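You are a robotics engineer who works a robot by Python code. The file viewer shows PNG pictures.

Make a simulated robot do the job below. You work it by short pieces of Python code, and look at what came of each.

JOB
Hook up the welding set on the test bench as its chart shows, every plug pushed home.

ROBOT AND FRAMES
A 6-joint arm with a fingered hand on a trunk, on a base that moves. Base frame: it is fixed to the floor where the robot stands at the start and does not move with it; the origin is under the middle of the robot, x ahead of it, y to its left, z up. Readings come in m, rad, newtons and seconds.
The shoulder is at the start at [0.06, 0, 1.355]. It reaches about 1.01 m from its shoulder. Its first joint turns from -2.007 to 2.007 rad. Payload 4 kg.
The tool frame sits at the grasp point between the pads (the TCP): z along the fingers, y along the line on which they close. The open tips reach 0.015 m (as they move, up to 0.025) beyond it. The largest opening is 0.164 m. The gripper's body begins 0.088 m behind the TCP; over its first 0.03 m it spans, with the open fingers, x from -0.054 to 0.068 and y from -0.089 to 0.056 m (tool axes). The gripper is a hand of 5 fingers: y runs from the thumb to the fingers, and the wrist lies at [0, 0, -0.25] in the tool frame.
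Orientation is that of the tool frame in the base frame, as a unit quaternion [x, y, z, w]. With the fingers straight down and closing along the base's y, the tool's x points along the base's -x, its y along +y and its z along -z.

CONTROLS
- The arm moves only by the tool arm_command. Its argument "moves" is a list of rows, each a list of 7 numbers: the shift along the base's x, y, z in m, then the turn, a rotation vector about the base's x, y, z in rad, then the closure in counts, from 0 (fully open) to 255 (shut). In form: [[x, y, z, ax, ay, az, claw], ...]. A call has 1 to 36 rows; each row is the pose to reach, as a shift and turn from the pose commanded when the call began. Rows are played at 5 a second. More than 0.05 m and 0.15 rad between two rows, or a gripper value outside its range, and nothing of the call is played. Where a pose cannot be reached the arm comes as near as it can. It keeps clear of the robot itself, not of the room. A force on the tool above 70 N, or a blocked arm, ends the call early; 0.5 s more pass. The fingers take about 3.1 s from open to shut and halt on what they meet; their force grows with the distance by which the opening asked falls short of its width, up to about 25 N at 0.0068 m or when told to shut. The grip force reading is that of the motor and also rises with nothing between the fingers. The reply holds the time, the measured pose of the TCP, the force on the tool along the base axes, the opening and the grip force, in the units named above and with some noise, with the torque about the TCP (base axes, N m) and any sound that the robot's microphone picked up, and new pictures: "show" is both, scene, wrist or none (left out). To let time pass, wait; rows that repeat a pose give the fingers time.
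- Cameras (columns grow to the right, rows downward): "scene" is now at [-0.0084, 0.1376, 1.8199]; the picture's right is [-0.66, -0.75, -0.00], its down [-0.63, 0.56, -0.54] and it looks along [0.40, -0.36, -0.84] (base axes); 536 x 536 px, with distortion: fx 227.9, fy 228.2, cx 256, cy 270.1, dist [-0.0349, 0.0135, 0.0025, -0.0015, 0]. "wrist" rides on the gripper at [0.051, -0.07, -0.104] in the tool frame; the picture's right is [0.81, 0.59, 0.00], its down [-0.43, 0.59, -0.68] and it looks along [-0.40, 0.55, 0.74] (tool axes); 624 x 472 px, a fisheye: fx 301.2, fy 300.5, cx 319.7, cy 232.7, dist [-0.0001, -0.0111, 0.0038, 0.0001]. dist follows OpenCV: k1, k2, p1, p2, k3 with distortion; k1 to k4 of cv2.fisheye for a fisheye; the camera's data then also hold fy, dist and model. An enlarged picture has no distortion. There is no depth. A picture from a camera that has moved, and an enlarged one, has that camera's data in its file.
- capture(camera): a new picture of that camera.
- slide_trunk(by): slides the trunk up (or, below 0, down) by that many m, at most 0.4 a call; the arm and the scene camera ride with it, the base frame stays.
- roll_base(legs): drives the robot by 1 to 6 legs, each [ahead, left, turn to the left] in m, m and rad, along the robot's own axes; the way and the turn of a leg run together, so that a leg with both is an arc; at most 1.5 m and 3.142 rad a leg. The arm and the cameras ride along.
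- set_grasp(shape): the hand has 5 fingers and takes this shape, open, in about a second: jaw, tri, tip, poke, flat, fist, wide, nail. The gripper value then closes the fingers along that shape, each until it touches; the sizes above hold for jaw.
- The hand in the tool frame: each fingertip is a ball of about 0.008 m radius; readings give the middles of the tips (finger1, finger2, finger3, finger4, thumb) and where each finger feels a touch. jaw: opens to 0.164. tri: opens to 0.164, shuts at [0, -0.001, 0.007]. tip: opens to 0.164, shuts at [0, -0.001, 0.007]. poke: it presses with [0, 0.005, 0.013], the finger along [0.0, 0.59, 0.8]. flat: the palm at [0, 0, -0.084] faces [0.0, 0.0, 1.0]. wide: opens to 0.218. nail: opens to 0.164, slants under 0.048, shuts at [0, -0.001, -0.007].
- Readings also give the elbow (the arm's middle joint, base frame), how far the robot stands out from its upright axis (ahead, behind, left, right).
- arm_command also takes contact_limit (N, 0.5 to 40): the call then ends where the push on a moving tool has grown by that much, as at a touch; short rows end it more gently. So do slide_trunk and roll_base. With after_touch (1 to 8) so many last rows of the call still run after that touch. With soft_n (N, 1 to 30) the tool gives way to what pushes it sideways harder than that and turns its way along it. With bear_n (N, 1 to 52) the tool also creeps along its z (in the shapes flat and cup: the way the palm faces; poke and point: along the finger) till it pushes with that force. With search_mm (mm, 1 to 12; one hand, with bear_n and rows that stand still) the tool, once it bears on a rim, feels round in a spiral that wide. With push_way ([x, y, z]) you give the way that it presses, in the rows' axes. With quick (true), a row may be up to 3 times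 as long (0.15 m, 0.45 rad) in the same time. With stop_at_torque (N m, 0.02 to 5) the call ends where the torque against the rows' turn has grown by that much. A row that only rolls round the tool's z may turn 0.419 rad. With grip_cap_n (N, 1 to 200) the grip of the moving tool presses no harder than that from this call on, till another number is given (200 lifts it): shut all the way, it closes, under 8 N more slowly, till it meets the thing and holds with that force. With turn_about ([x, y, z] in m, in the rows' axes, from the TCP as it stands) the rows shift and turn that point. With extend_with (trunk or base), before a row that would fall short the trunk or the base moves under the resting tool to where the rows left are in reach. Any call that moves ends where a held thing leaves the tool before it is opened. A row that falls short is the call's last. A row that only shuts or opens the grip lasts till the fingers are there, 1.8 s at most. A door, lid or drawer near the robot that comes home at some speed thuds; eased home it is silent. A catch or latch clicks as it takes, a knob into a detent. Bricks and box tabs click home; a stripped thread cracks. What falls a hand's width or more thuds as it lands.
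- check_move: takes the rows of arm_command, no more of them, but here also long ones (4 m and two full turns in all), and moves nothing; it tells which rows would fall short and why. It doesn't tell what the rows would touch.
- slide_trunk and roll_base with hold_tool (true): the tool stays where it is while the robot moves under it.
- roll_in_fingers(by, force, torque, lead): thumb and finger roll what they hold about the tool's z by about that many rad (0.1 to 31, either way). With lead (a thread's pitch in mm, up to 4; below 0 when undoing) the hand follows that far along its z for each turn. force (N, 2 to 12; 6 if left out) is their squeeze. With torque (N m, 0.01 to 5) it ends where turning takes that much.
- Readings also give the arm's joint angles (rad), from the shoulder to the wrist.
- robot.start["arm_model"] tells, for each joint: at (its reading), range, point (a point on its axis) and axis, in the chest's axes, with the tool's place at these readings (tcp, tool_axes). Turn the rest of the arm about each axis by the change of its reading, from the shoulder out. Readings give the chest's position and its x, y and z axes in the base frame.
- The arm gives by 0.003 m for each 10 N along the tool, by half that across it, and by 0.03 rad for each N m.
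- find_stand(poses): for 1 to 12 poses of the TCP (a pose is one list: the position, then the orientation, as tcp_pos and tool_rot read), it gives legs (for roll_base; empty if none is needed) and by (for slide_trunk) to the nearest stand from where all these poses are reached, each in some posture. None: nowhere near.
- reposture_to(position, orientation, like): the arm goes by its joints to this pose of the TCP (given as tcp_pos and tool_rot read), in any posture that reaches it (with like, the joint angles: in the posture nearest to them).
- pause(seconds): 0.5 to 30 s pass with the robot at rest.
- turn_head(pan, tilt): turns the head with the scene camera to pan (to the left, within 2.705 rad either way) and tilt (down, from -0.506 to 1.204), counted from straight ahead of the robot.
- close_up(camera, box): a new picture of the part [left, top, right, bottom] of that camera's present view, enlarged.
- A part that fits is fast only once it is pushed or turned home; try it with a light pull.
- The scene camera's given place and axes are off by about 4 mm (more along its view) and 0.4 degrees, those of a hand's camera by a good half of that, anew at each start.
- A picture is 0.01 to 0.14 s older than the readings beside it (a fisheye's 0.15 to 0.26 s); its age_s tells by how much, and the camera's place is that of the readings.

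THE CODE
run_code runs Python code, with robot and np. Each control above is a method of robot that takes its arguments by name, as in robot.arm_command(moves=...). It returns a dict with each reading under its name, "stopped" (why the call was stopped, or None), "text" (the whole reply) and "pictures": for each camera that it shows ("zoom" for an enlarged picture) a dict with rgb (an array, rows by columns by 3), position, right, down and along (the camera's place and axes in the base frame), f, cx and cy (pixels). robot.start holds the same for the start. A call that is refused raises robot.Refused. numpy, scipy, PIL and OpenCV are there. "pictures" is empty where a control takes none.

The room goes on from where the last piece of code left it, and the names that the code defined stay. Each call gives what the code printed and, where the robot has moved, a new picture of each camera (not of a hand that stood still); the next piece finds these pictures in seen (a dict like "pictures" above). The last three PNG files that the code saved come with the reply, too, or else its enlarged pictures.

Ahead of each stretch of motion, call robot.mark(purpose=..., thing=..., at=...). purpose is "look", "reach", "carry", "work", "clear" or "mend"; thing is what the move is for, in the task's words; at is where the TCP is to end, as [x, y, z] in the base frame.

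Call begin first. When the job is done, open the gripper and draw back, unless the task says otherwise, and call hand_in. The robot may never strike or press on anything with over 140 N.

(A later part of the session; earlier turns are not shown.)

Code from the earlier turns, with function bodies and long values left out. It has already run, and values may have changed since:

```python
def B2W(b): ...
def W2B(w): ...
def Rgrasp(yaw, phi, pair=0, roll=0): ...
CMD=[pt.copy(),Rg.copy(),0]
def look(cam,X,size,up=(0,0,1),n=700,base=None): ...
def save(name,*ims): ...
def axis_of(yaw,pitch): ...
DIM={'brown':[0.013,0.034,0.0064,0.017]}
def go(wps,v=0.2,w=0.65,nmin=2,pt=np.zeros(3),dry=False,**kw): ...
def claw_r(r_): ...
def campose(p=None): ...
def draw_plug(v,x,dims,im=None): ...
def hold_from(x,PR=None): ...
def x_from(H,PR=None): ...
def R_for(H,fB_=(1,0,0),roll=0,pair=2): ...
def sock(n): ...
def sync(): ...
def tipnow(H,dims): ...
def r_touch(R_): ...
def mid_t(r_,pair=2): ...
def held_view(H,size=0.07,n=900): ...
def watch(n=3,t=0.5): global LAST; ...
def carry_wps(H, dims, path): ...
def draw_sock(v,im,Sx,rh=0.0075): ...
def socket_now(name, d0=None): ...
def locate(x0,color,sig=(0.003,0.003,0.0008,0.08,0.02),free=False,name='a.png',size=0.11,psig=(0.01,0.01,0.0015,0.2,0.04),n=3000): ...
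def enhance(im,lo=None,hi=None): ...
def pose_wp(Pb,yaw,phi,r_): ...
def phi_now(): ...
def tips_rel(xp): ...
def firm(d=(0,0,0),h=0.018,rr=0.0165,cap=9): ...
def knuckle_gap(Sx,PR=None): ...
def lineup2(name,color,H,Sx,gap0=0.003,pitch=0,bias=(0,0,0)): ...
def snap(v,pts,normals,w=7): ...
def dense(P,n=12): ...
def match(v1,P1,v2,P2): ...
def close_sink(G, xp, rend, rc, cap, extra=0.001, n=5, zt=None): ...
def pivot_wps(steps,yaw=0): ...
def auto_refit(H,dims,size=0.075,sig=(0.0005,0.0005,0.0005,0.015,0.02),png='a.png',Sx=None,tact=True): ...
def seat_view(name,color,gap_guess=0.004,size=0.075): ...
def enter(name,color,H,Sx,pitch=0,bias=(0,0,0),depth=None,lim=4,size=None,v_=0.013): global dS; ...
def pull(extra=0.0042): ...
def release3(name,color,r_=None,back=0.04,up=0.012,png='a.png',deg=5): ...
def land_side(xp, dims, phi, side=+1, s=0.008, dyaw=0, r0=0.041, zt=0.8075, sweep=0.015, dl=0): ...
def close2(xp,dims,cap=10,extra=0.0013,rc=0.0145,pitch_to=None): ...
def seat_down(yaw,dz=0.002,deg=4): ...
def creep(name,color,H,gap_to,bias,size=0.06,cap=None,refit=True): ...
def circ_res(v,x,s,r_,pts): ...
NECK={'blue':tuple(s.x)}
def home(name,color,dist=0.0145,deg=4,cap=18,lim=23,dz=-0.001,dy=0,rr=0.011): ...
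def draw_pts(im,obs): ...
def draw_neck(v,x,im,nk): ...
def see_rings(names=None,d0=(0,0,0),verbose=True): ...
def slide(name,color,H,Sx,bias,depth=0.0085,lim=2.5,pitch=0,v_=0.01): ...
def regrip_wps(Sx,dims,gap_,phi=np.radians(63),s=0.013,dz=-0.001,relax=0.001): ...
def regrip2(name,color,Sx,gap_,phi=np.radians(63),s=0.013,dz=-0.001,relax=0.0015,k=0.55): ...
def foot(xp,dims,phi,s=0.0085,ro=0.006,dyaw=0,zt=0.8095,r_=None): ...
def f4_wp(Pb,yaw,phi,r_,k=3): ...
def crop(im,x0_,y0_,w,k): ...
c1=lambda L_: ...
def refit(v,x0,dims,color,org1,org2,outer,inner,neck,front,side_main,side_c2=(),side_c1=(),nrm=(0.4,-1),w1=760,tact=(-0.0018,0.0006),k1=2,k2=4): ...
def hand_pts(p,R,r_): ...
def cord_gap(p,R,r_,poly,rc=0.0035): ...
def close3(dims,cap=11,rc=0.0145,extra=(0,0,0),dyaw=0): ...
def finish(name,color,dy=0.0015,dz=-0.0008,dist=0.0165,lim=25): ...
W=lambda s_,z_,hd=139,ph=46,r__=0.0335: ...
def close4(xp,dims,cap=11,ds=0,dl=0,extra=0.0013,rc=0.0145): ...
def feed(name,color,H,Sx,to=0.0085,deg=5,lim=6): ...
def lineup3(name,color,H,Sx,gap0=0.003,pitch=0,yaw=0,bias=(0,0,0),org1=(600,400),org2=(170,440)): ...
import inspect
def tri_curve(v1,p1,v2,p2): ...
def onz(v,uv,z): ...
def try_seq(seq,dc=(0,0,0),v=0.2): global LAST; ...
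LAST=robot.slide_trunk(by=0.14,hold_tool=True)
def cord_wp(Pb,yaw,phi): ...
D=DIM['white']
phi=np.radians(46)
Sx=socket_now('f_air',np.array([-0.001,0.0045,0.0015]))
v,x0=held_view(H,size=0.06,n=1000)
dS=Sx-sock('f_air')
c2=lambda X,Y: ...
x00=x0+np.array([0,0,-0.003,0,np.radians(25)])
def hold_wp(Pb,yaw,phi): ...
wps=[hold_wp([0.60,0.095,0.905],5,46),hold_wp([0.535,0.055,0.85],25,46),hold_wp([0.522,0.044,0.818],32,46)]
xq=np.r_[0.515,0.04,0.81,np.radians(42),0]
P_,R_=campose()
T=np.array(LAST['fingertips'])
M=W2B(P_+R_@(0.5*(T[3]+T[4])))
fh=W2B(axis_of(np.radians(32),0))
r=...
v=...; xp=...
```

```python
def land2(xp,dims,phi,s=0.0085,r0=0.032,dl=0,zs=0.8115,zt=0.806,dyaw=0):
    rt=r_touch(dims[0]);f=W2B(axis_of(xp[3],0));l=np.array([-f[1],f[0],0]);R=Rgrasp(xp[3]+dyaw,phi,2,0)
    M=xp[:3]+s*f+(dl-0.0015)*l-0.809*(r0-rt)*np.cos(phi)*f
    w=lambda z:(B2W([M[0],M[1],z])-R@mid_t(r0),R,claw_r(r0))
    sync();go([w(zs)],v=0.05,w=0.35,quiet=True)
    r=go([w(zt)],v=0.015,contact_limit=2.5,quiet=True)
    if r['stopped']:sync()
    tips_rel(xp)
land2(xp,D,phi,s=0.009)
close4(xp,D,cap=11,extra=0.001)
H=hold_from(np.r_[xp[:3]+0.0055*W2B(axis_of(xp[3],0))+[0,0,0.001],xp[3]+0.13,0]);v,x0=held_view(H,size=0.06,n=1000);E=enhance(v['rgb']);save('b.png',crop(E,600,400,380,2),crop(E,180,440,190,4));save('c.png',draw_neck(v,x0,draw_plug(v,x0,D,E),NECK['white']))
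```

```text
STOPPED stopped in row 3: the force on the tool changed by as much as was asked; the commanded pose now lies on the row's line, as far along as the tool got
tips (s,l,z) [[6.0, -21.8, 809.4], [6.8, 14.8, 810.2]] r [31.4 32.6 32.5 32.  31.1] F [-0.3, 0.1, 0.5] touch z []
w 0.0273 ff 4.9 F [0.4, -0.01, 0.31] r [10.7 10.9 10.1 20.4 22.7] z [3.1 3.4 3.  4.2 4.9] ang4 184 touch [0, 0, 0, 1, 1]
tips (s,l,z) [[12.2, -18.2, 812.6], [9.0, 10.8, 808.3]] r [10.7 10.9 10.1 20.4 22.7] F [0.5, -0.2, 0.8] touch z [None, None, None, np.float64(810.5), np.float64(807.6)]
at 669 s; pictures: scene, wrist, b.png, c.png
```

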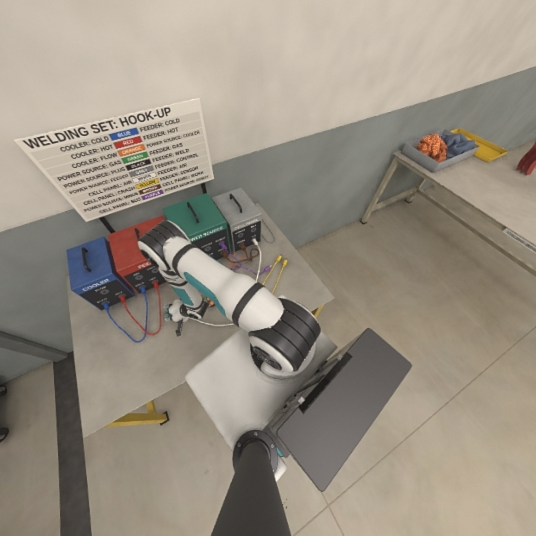

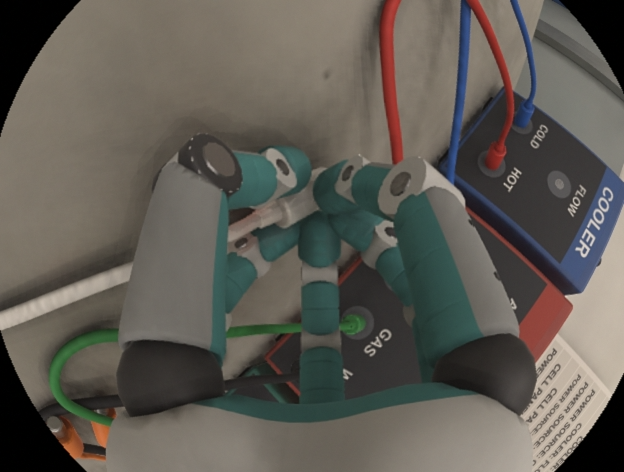

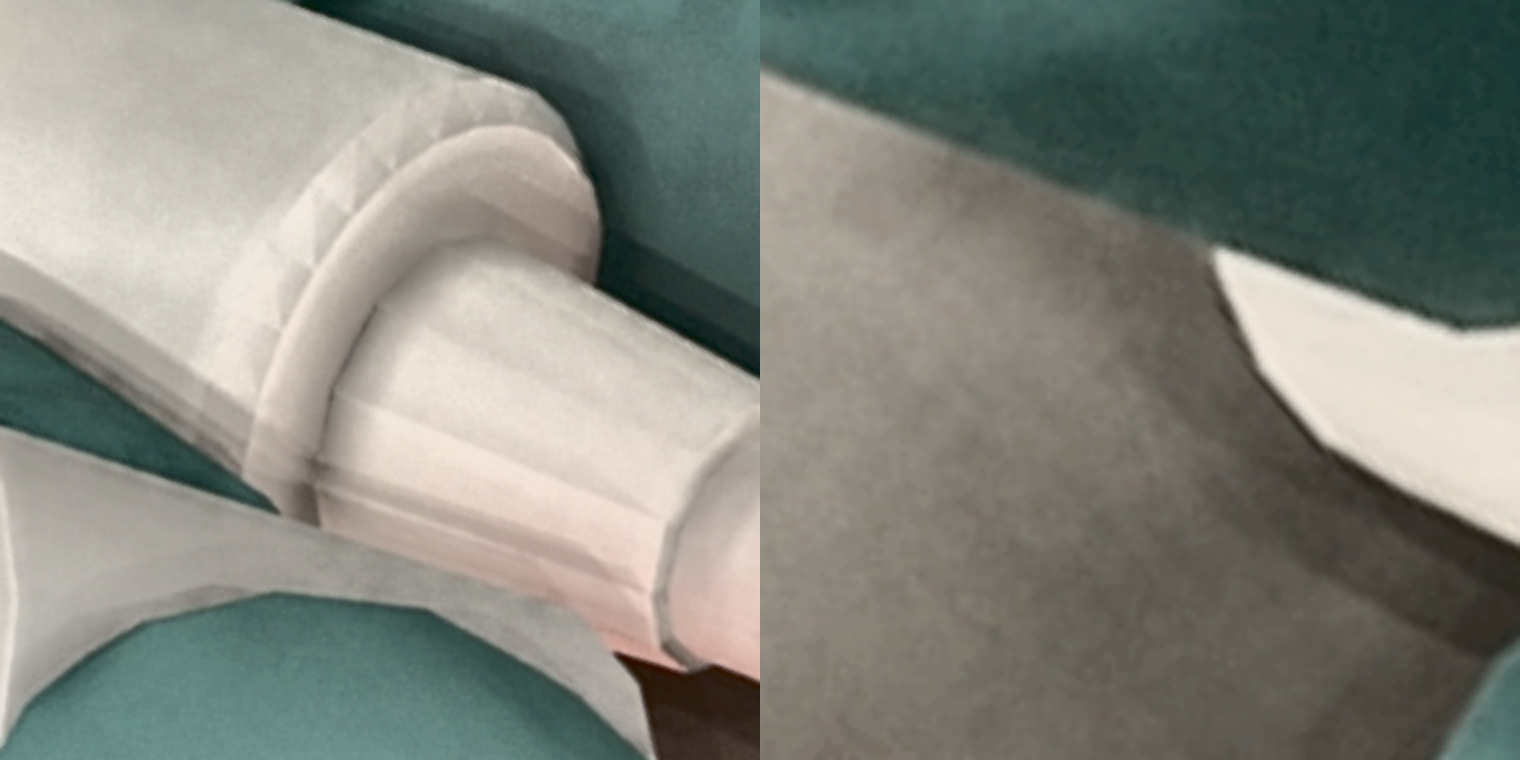

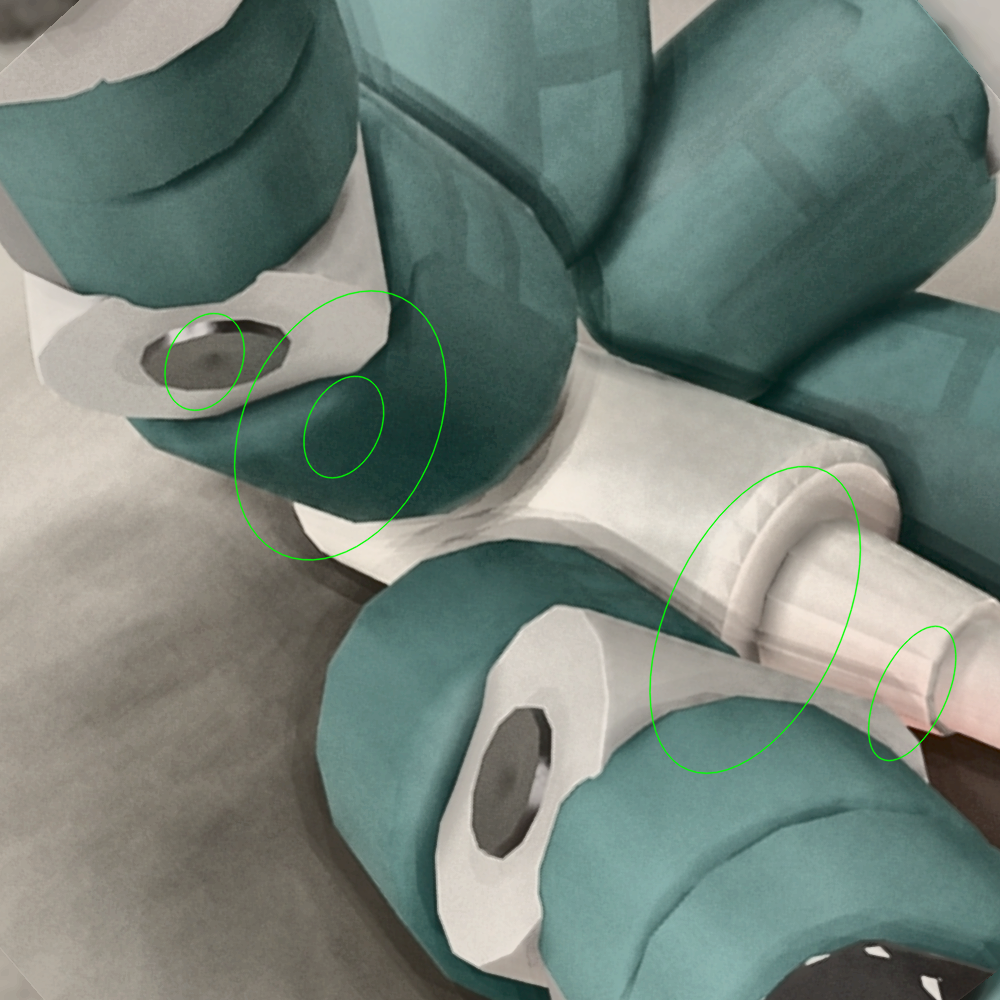

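```python
x,H=refit(v,x0,D,'white',(600,400),(180,440),outer=[(215,330),(245,260),(300,195),(360,130),(420,88)],inner=[(245,470),(262,380),(305,285),(355,215),(420,158),(490,126),(550,135)],neck=[(658,640),(653,580),(668,515),(700,460),(745,420)],front=[(1213,255),(1255,360),(1320,440)],side_main=[(620,358),(690,384),(760,410),(820,433)],side_c2=[(1400,488),(1500,535)],tact=(-0.0018,0.001));watch(1)
```

```text
rms 0.67 sd [0.0008 0.0001 0.0004 0.0096 0.0063]
plug [0.5238 0.0421 0.8116] [51.5337 -1.6591] tips s [19.2 24.  15.7  6.3  7.3] radial [15.1 19.8 18.  17.3 12.3] phi_eff 47
tips (s,l,u) [[19.2, 7.2, 13.2], [24.0, -3.4, 19.5], [15.7, -13.0, 12.4], [6.3, -17.3, 1.1], [7.3, 11.9, -3.1]]
touch (s,l,u) [None, None, None, [6.5, -12.2, -1.0], [8.0, 6.6, -3.8]]
tip-S [-0.1621 -0.0377 -0.1255]
w 0.0273 ff 4.9 F [0.11, -0.09, 0.14] r [10.7 10.9 10.1 20.4 22.7] z [3.1 3.4 3.  4.2 4.9] ang4 184 touch [0, 0, 0, 1, 1]
at 669 s; pictures: scene, wrist, a.png
```

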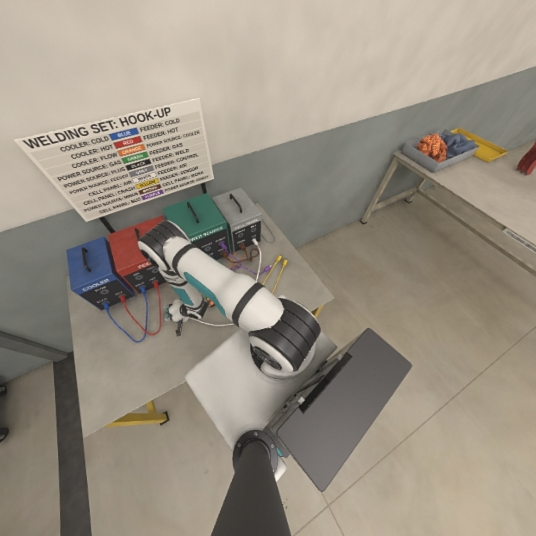

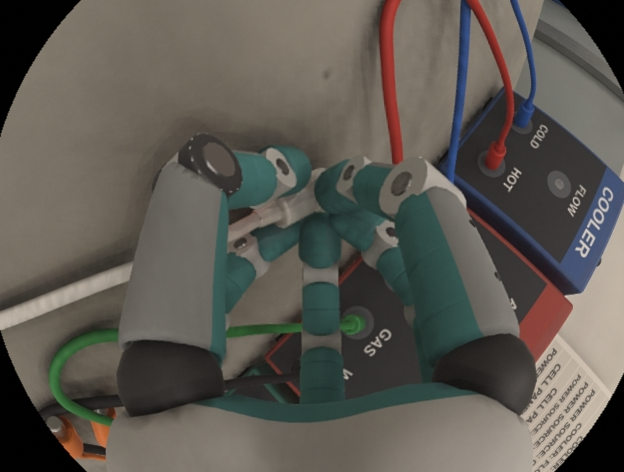

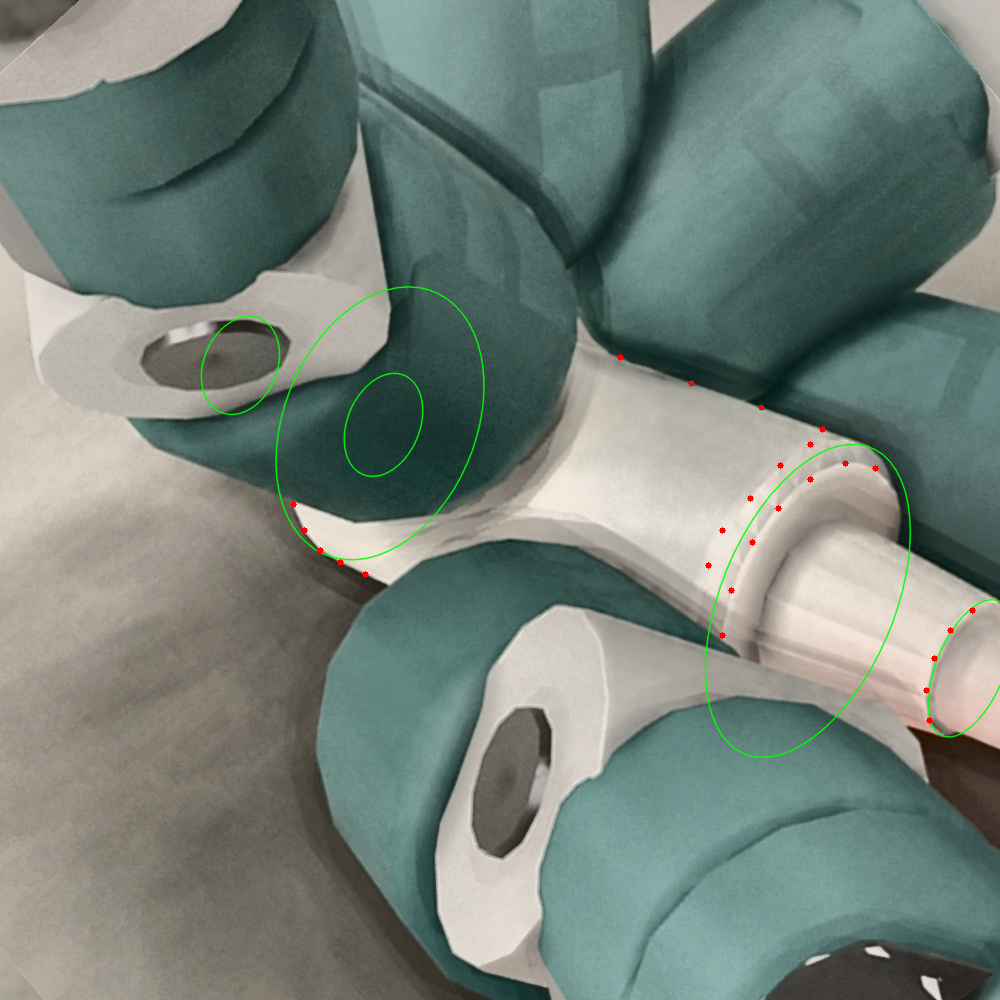

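```python
S0=sock('f_air')+dS
robot.mark(purpose='carry',thing='white plug to FEEDER AIR',at=[float(t) for t in B2W(S0+[-0.05,0,0])])
sync();xn=x_from(H)
wps=carry_wps(H,D,[(xn[:3]+[0.003,0.003,0.035],48,0),([0.565,0.085,0.905],25,0),([0.62,0.115,0.934],4,0),(S0+[-0.048-0.014,0,0],0,0)])
r=go(wps,v=0.1,w=0.45,pt=H[0],quiet=True);watch(1)
Sx=socket_now('f_air',dS);print(Sx-sock('f_air'))
v,x0=held_view(H,size=0.06,n=1000);E=enhance(v['rgb']);save('b.png',crop(E,600,400,380,2),crop(E,200,420,190,4));save('c.png',draw_sock(v,draw_neck(v,x0,draw_plug(v,x0,D,E),NECK['white']),Sx,D[2]+0.0008))
```

```text
w 0.027 ff 7.3 F [-0.03, 0.18, 0.06] r [10.6  9.7  8.7 20.4 22.5] z [2.7 3.5 3.1 4.2 6.3] ang4 184 touch [0, 0, 0, 1, 1]
rings shift [-0.0022  0.0037  0.0025] {'f_cold': (57, 0.05), 'f_air': (36, 0.09), 'f_control': (22, 0.04)}
own ring [-0.0024  0.0037  0.0024] [(35, 0.02)]
[-0.0024  0.0037  0.0024]
at 673 s; pictures: scene, wrist, b.png, c.png
```

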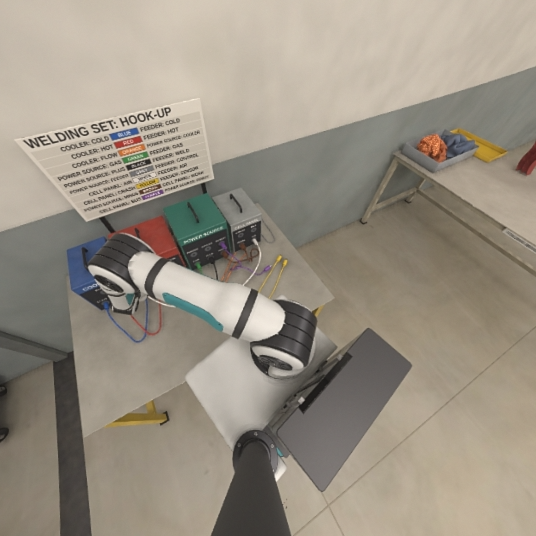

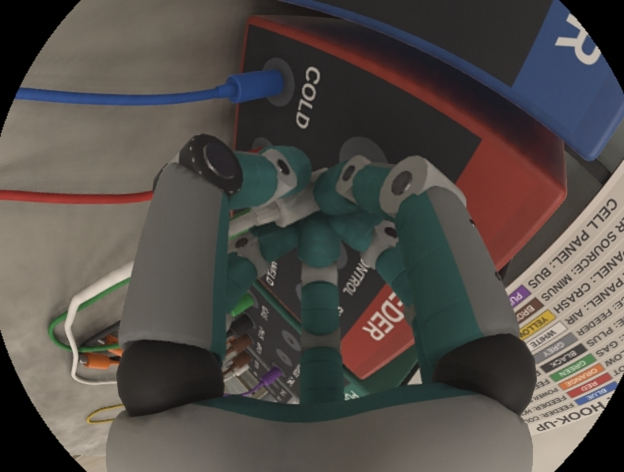

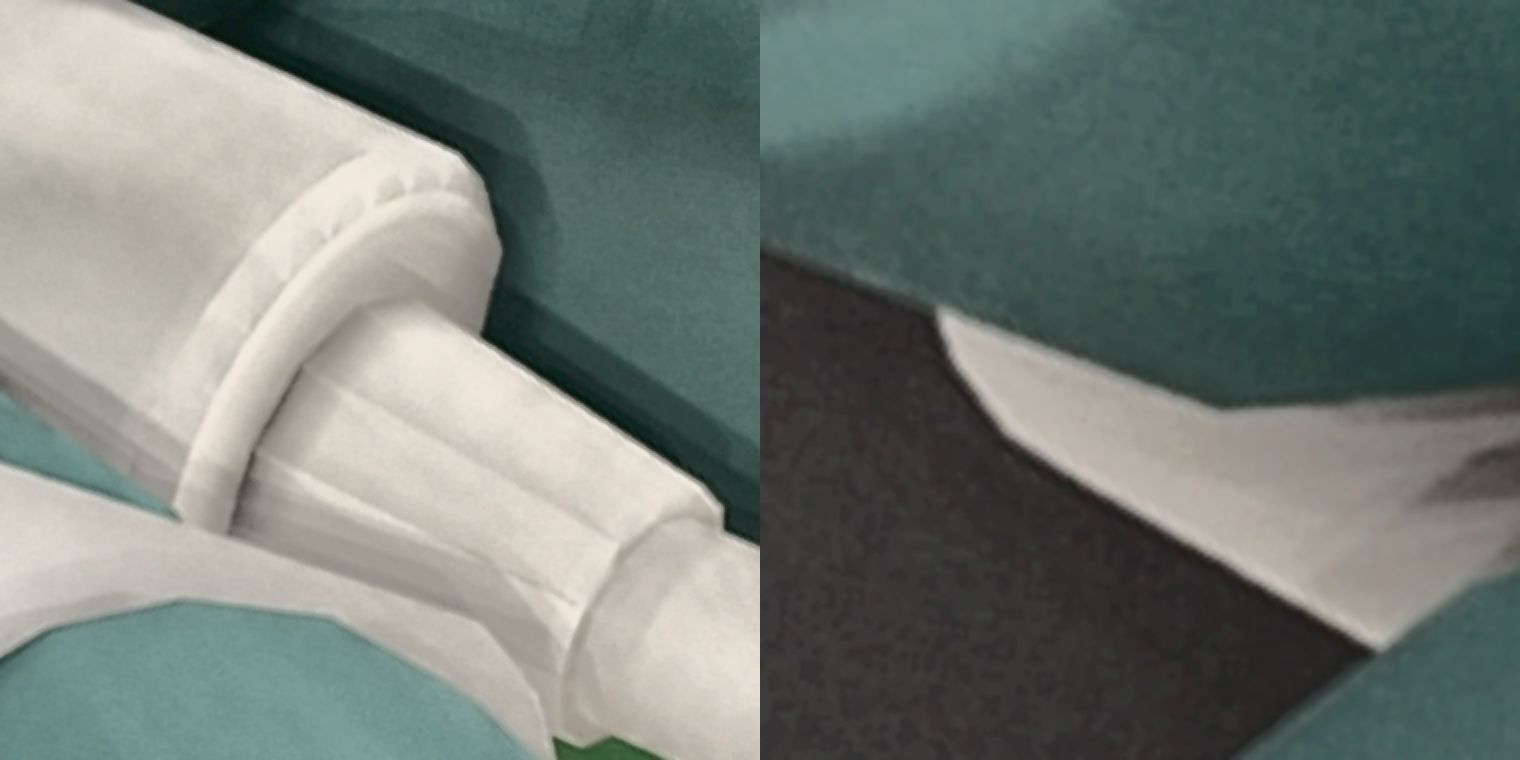

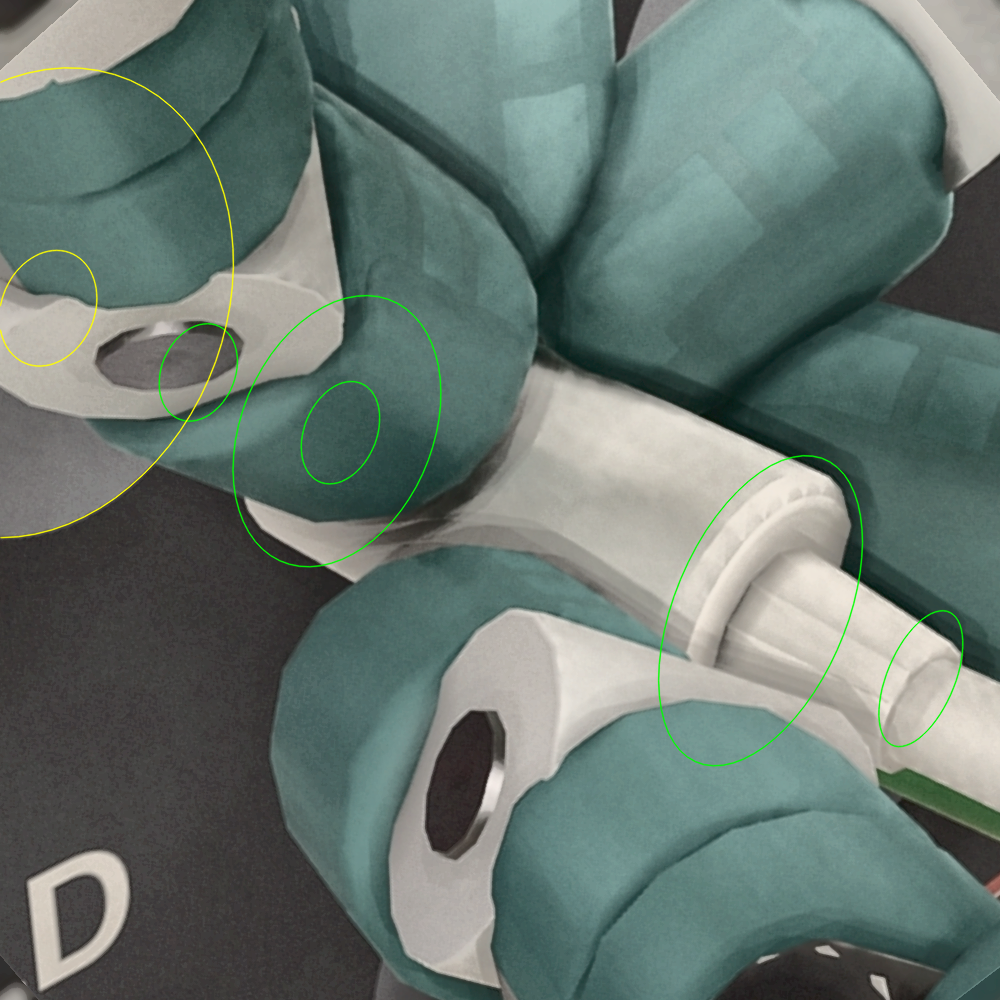

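```python
dS=Sx-sock('f_air')
x,H=refit(v,x0,D,'white',(600,400),(200,420),outer=[(165,375),(205,310),(255,240),(310,190),(365,153)],inner=[(176,505),(200,425),(240,345),(290,280),(345,228),(410,194),(465,198)],neck=[(558,700),(565,630),(590,580),(620,535),(660,502),(700,490)],front=[(938,315),(955,370),(1005,435)],side_main=[(580,360),(640,387),(710,418),(790,455)],side_c2=[(1080,480),(1180,538),(1280,596),(1360,641)],tact=(-0.0018,0.001));print(phi_now(),knuckle_gap(Sx))
```

```text
rms 0.87 sd [0.0005 0.0007 0.0004 0.0106 0.0071]
plug [0.6533 0.1149 0.9341] [3.2162 6.5362] tips s [19.2 23.7 15.8  4.5  7.6] radial [15.4 18.5 16.7 16.  13.2] phi_eff 40
tips (s,l,u) [[19.2, 8.4, 12.9], [23.7, -3.6, 18.2], [15.8, -10.4, 13.1], [4.5, -15.7, 2.9], [7.6, 12.9, -2.8]]
touch (s,l,u) [None, None, None, [5.2, -10.5, 2.9], [6.6, 7.6, -1.3]]
tip-S [-0.0137 -0.0006  0.0021]
47.35699809686212 [32.7 24.5 35.1 44.8 42.7]
at 673 s; pictures: a.png
```

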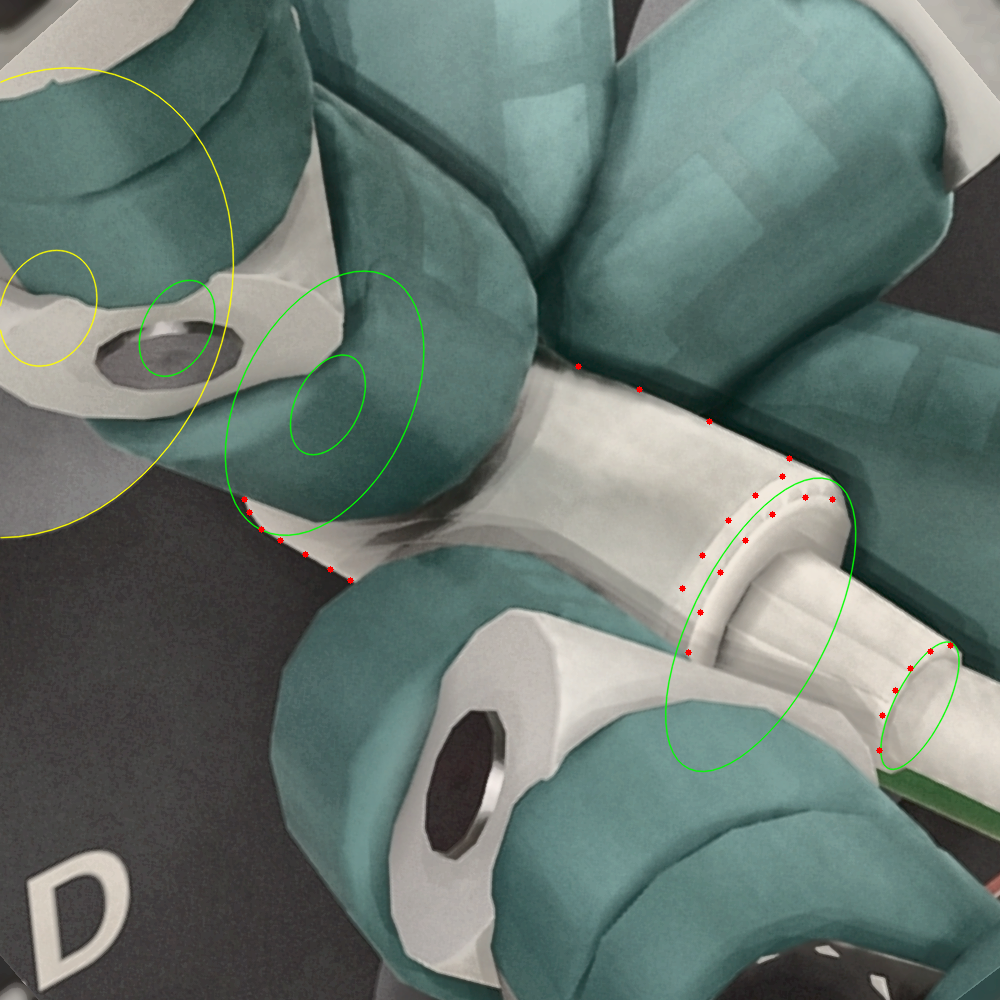

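```python
Sx,v,x0=lineup3('f_air','white',H,Sx,gap0=0.003,pitch=4.5,yaw=0,org2=(200,420))
```

```text
w 0.0268 ff 7.7 F [-0.2, 0.22, -0.28] r [10.6  9.7  8.7 20.4 22.5] z [2.7 3.5 3.1 4.2 6.3] ang4 184 touch [0, 0, 0, 1, 1]
rings shift [-0.0004  0.0051  0.0022] {'f_cold': (58, 0.04), 'f_air': (34, 0.29)}
own ring [-0.0006  0.0049  0.0021] [(31, 0.03)]
e [-0.0033 -0.0002  0.0009] [21.5 12.1 24.9 35.4 31.8] 44.87064023260105
at 675 s; pictures: scene, wrist, b.png, c.png
```

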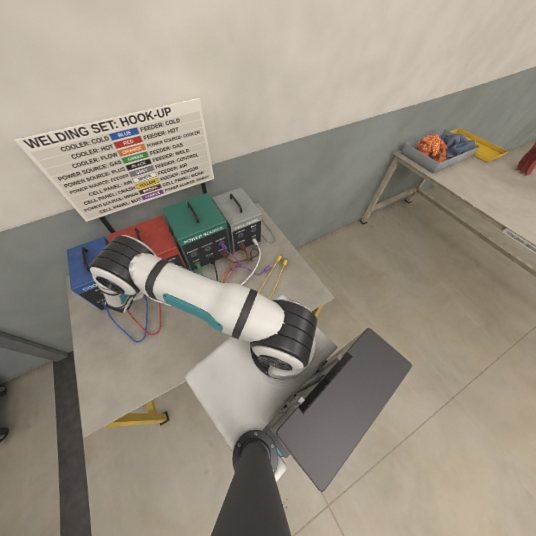

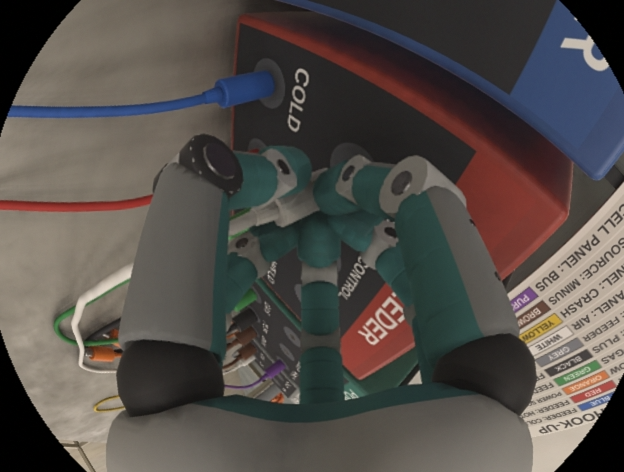

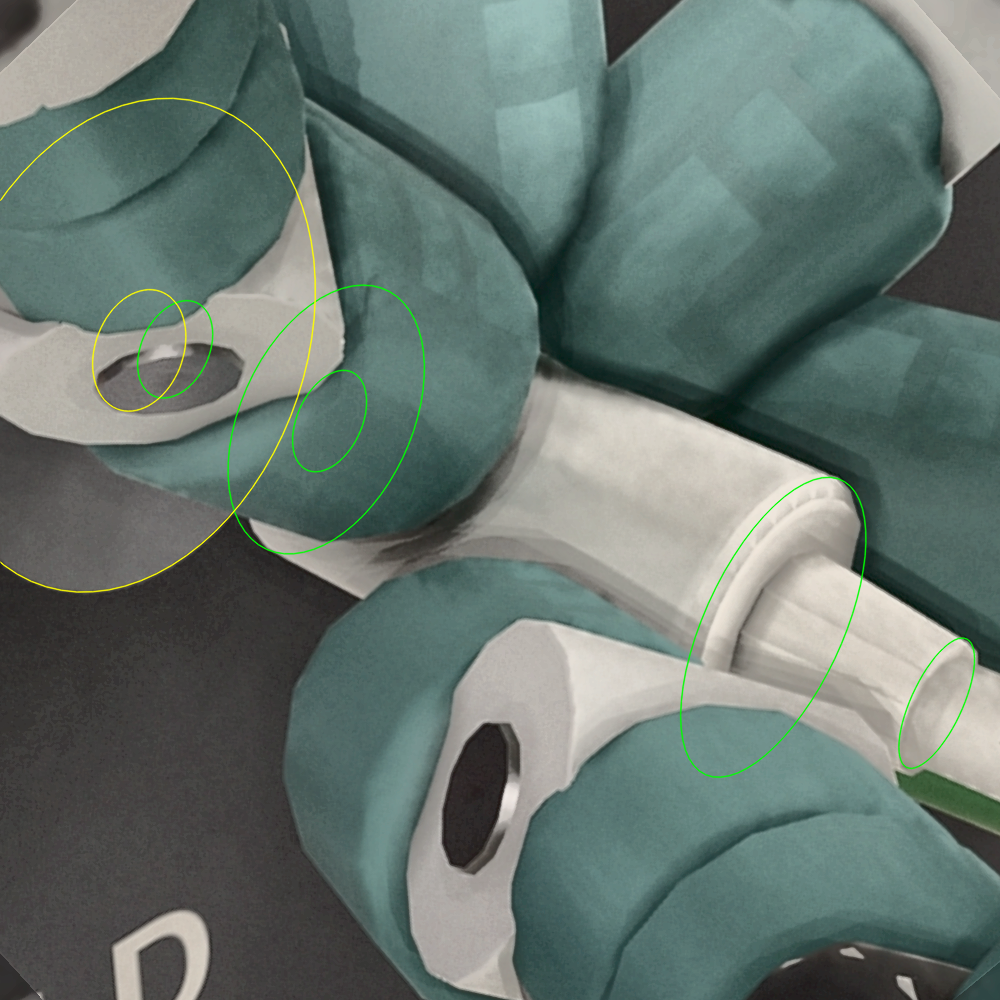

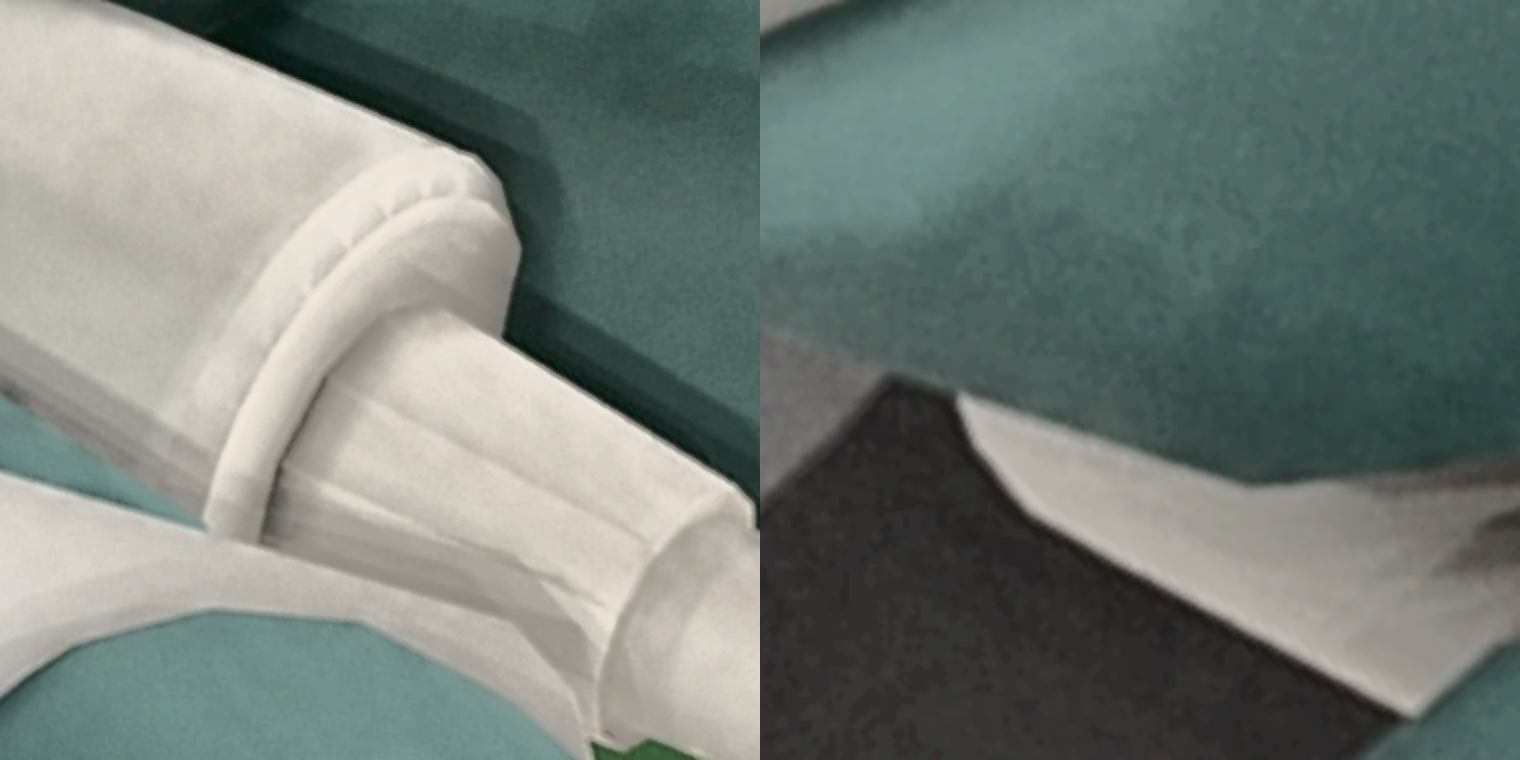

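```python
bias=np.zeros(3)
Sx,v=slide('f_air','white',H,Sx,bias,depth=0.0065,lim=3,pitch=4.5)
```

```text
STOPPED stopped in row 6: the force on the tool changed by as much as was asked; the commanded pose now lies on the row's line, as far along as the tool got
e [-0.0033 -0.0002  0.0009] F [-1.9538 -0.4272 -0.2   ]
w 0.0236 ff 11.0 F [-2.29, 0.06, 0.19] r [ 9.5  8.7  8.1 19.8 22.6] z [2.5 3.7 3.7 5.1 5.8] ang4 183 touch [0, 0, 0, 1, 1]
rings shift [0.0007 0.0048 0.0023] {'f_cold': (58, 0.03), 'f_air': (26, 0.17)}
own ring [0.0006 0.0046 0.0022] [(24, 0.02)]
tip-S if unmoved in hand [ 0.0019  0.0003 -0.    ] finger gaps [17.2  7.2 20.  29.2 27.5]
at 677 s; pictures: scene, wrist, a.png
```

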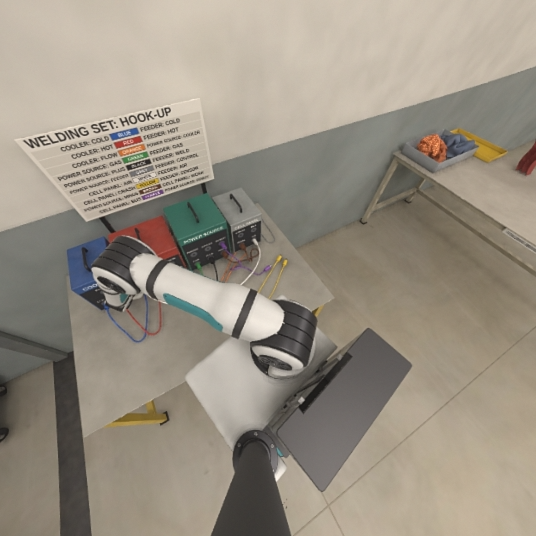

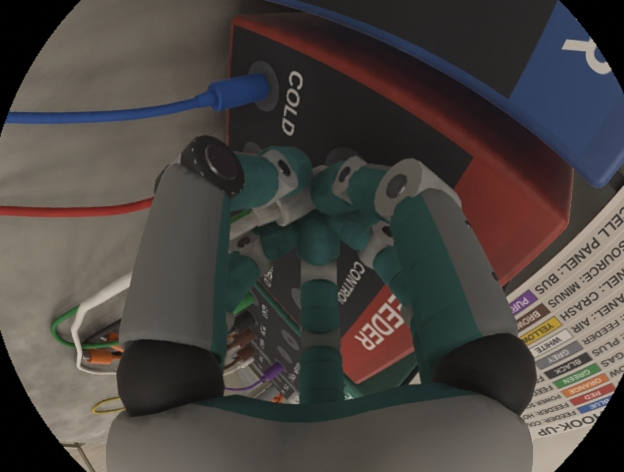

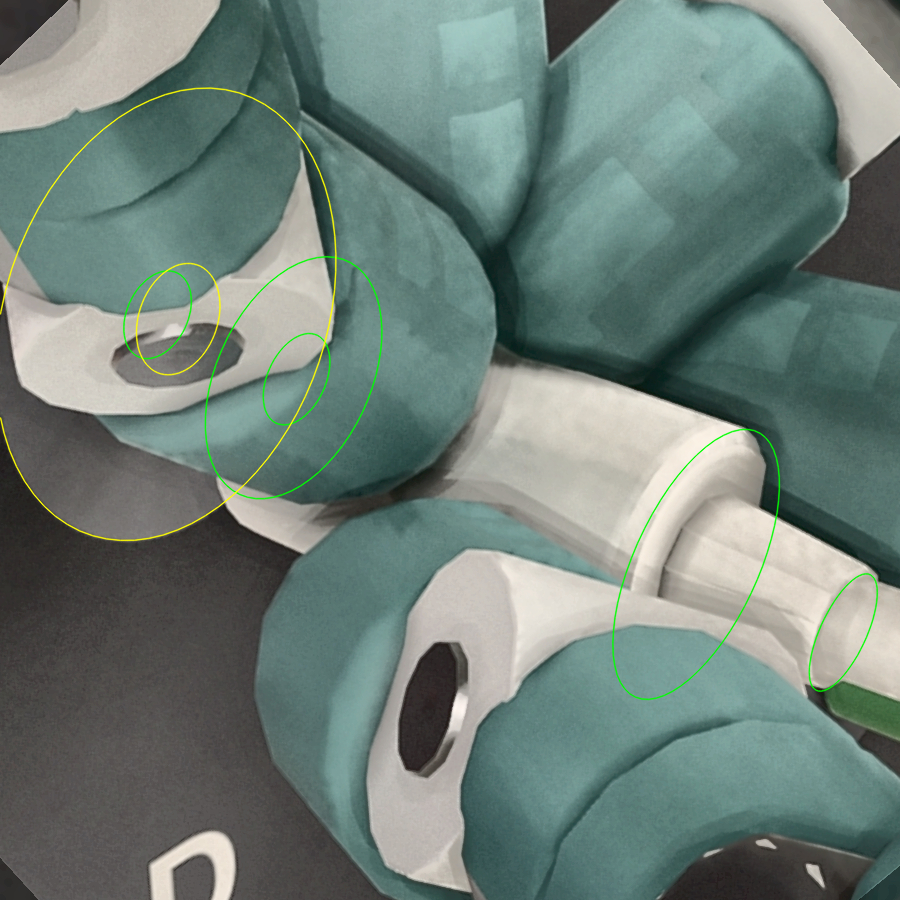

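```python
v,x0=held_view(H,size=0.06,n=1000);E=enhance(v['rgb']);save('b.png',crop(E,620,400,380,2),crop(E,200,470,190,4));save('c.png',E)
```

```text
at 677 s; pictures: b.png, c.png
```

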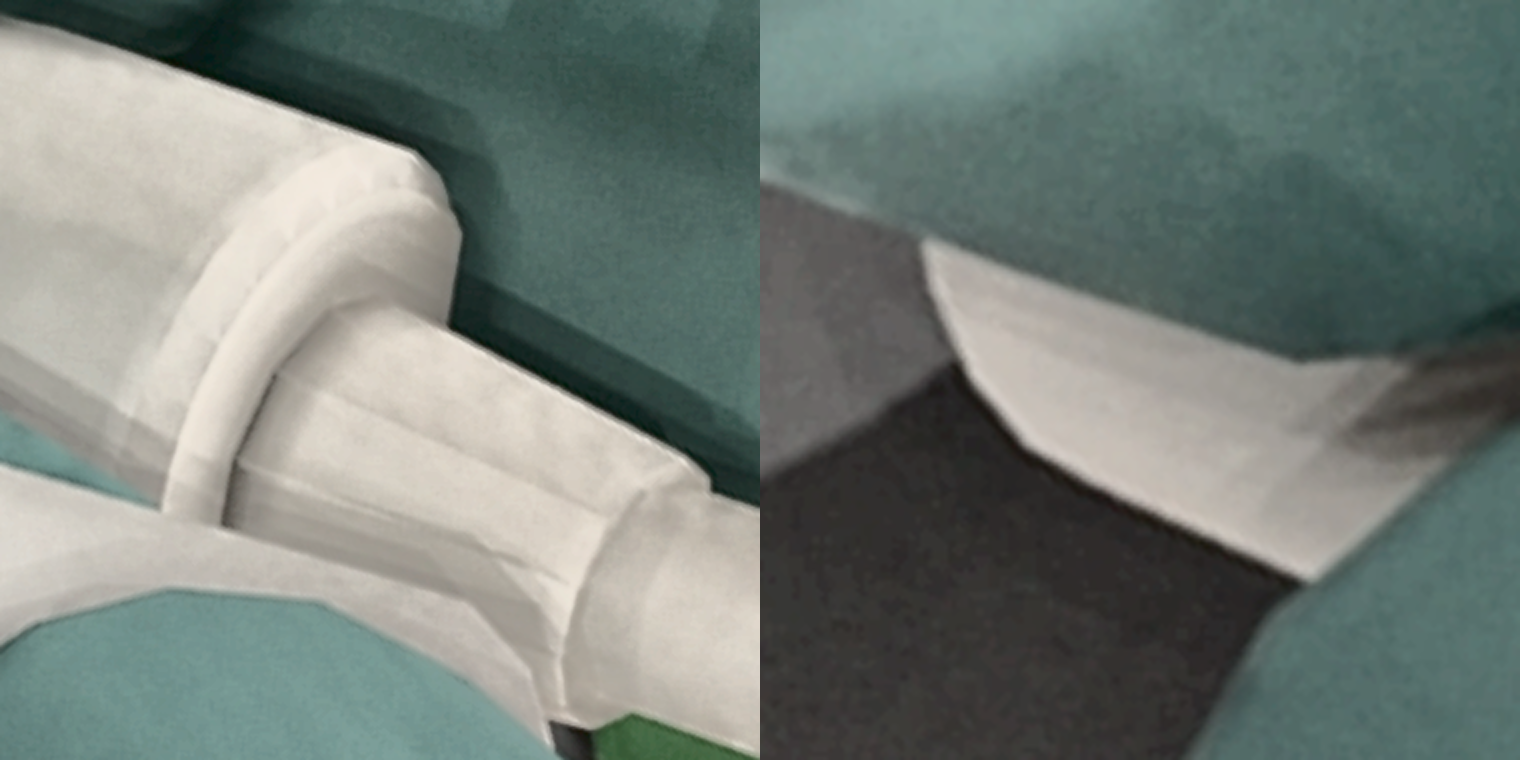

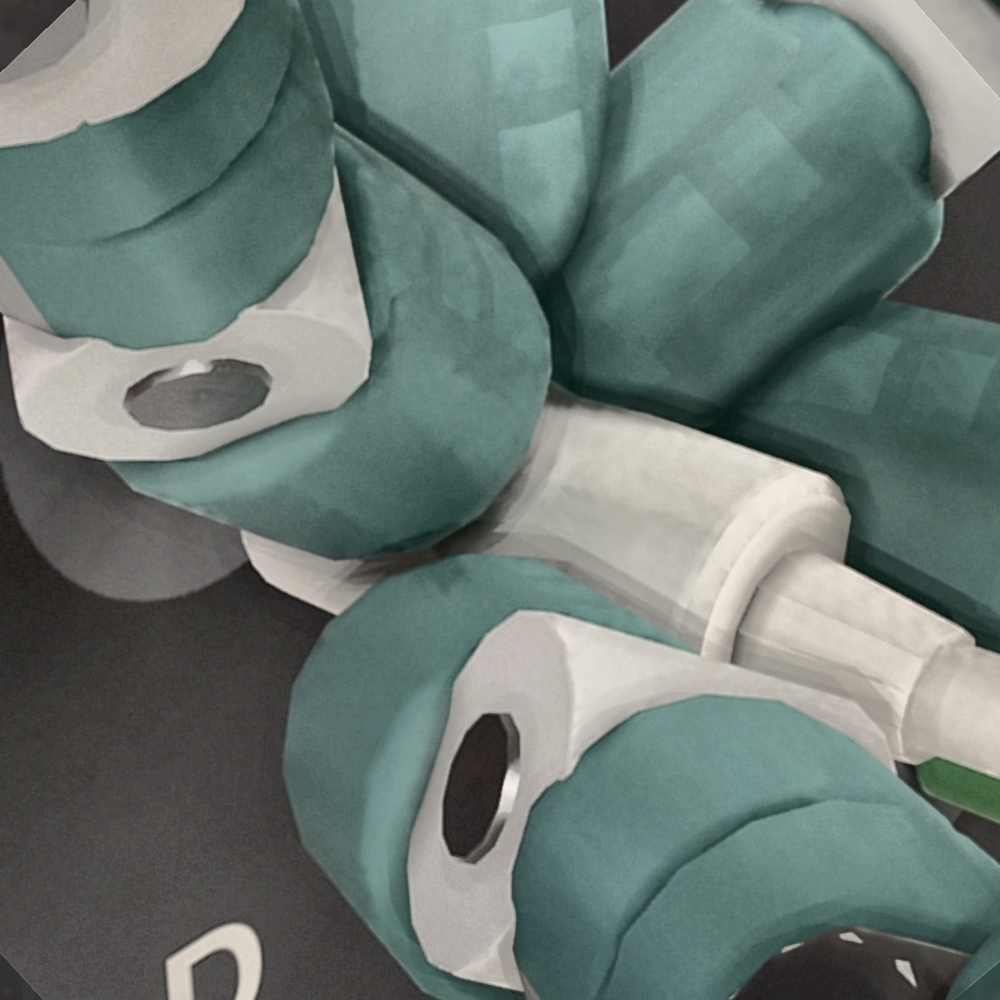

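```python
x,H=refit(v,x0,D,'white',(620,400),(200,470),outer=[(125,420),(155,345),(195,280),(245,215),(300,168),(345,148)],inner=[(162,500),(185,420),(222,340),(270,270),(320,222),(380,194),(430,198)],neck=[(556,700),(557,630),(575,575),(605,520),(640,482),(685,462)],front=[(922,250),(940,310),(968,378),(1025,448)],side_main=[(680,422),(720,437),(770,455),(815,471)],side_c2=[(1100,485),(1200,532),(1290,574)],tact=(-0.0018,0.001));print(phi_now(),knuckle_gap(Sx))
```

```text
rms 0.82 sd [0.0005 0.0006 0.0004 0.0092 0.0058]
plug [0.6715 0.1196 0.9332] [0.7351 1.3522] tips s [17.9 22.3 14.7  5.3  7.2] radial [15.5 19.  16.4 16.2 12.5] phi_eff 43
tips (s,l,u) [[17.9, 7.2, 13.7], [22.3, -3.2, 18.7], [14.7, -10.1, 13.0], [5.3, -15.8, 3.2], [7.2, 12.2, -2.5]]
touch (s,l,u) [None, None, None, [7.7, -10.8, 3.6], [7.4, 7.1, -1.5]]
tip-S [ 0.0019  0.0011 -0.0028]
44.87485749588749 [17.2  7.2 20.  29.2 27.5]
at 677 s; pictures: a.png
```

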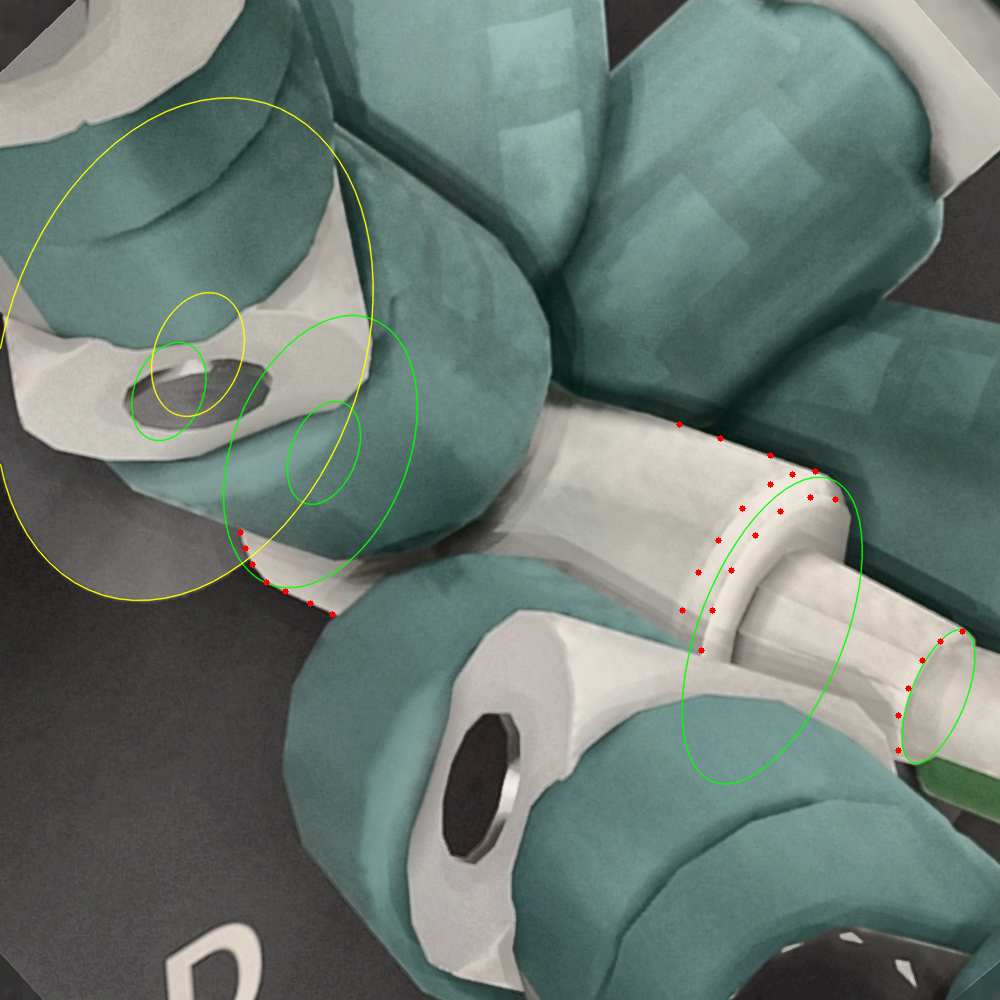

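```python
def reslide(name,color,H,db,dz,back=0.0025,fwd=0.0065,lim=3):
    dims=DIM[color];sync();p0=CMD[0].copy()
    w=lambda d:(p0+B2W(d),CMD[1],CMD[2])
    go([w([-back,db*0.6,dz*0.6]),w([-back,db,dz])],v=0.02,quiet=True)
    r=go([w([fwd,db,dz])],v=0.01,contact_limit=lim,quiet=True);print('F',W2B(r['wrist_force']))
    if r['stopped']:sync()
    watch(1);Sx=socket_now(name);v,x0=held_view(H,size=0.06,n=900);print('tip-S if unmoved in hand',tipnow(H,dims)-Sx,'finger gaps',knuckle_gap(Sx))
    im=draw_plug(v,x0,dims,enhance(v['rgb']))
    if color in NECK:im=draw_neck(v,x0,im,NECK[color])
    save('a.png',draw_sock(v,im,Sx,dims[2]+0.0008));return Sx,v
Sx,v=reslide('f_air','white',H,-0.0019,0.0019,fwd=0.0058)
```

```text
F [-2.1401 -0.9797 -0.1   ]
w 0.024 ff 11.0 F [-2.67, 0.09, 0.39] r [ 9.3  8.4  8.1 19.8 22.6] z [2.  3.4 3.7 5.1 5.8] ang4 183 touch [0, 0, 0, 1, 1]
rings shift [-0.0012  0.0049  0.0023] {'f_cold': (58, 0.03), 'f_air': (25, 0.21)}
own ring [-0.0013  0.0046  0.0021] [(25, 0.03)]
tip-S if unmoved in hand [ 0.0058 -0.0004 -0.0015] finger gaps [15.7  3.3 16.2 25.3 23.6]
at 680 s; pictures: scene, wrist, a.png
```

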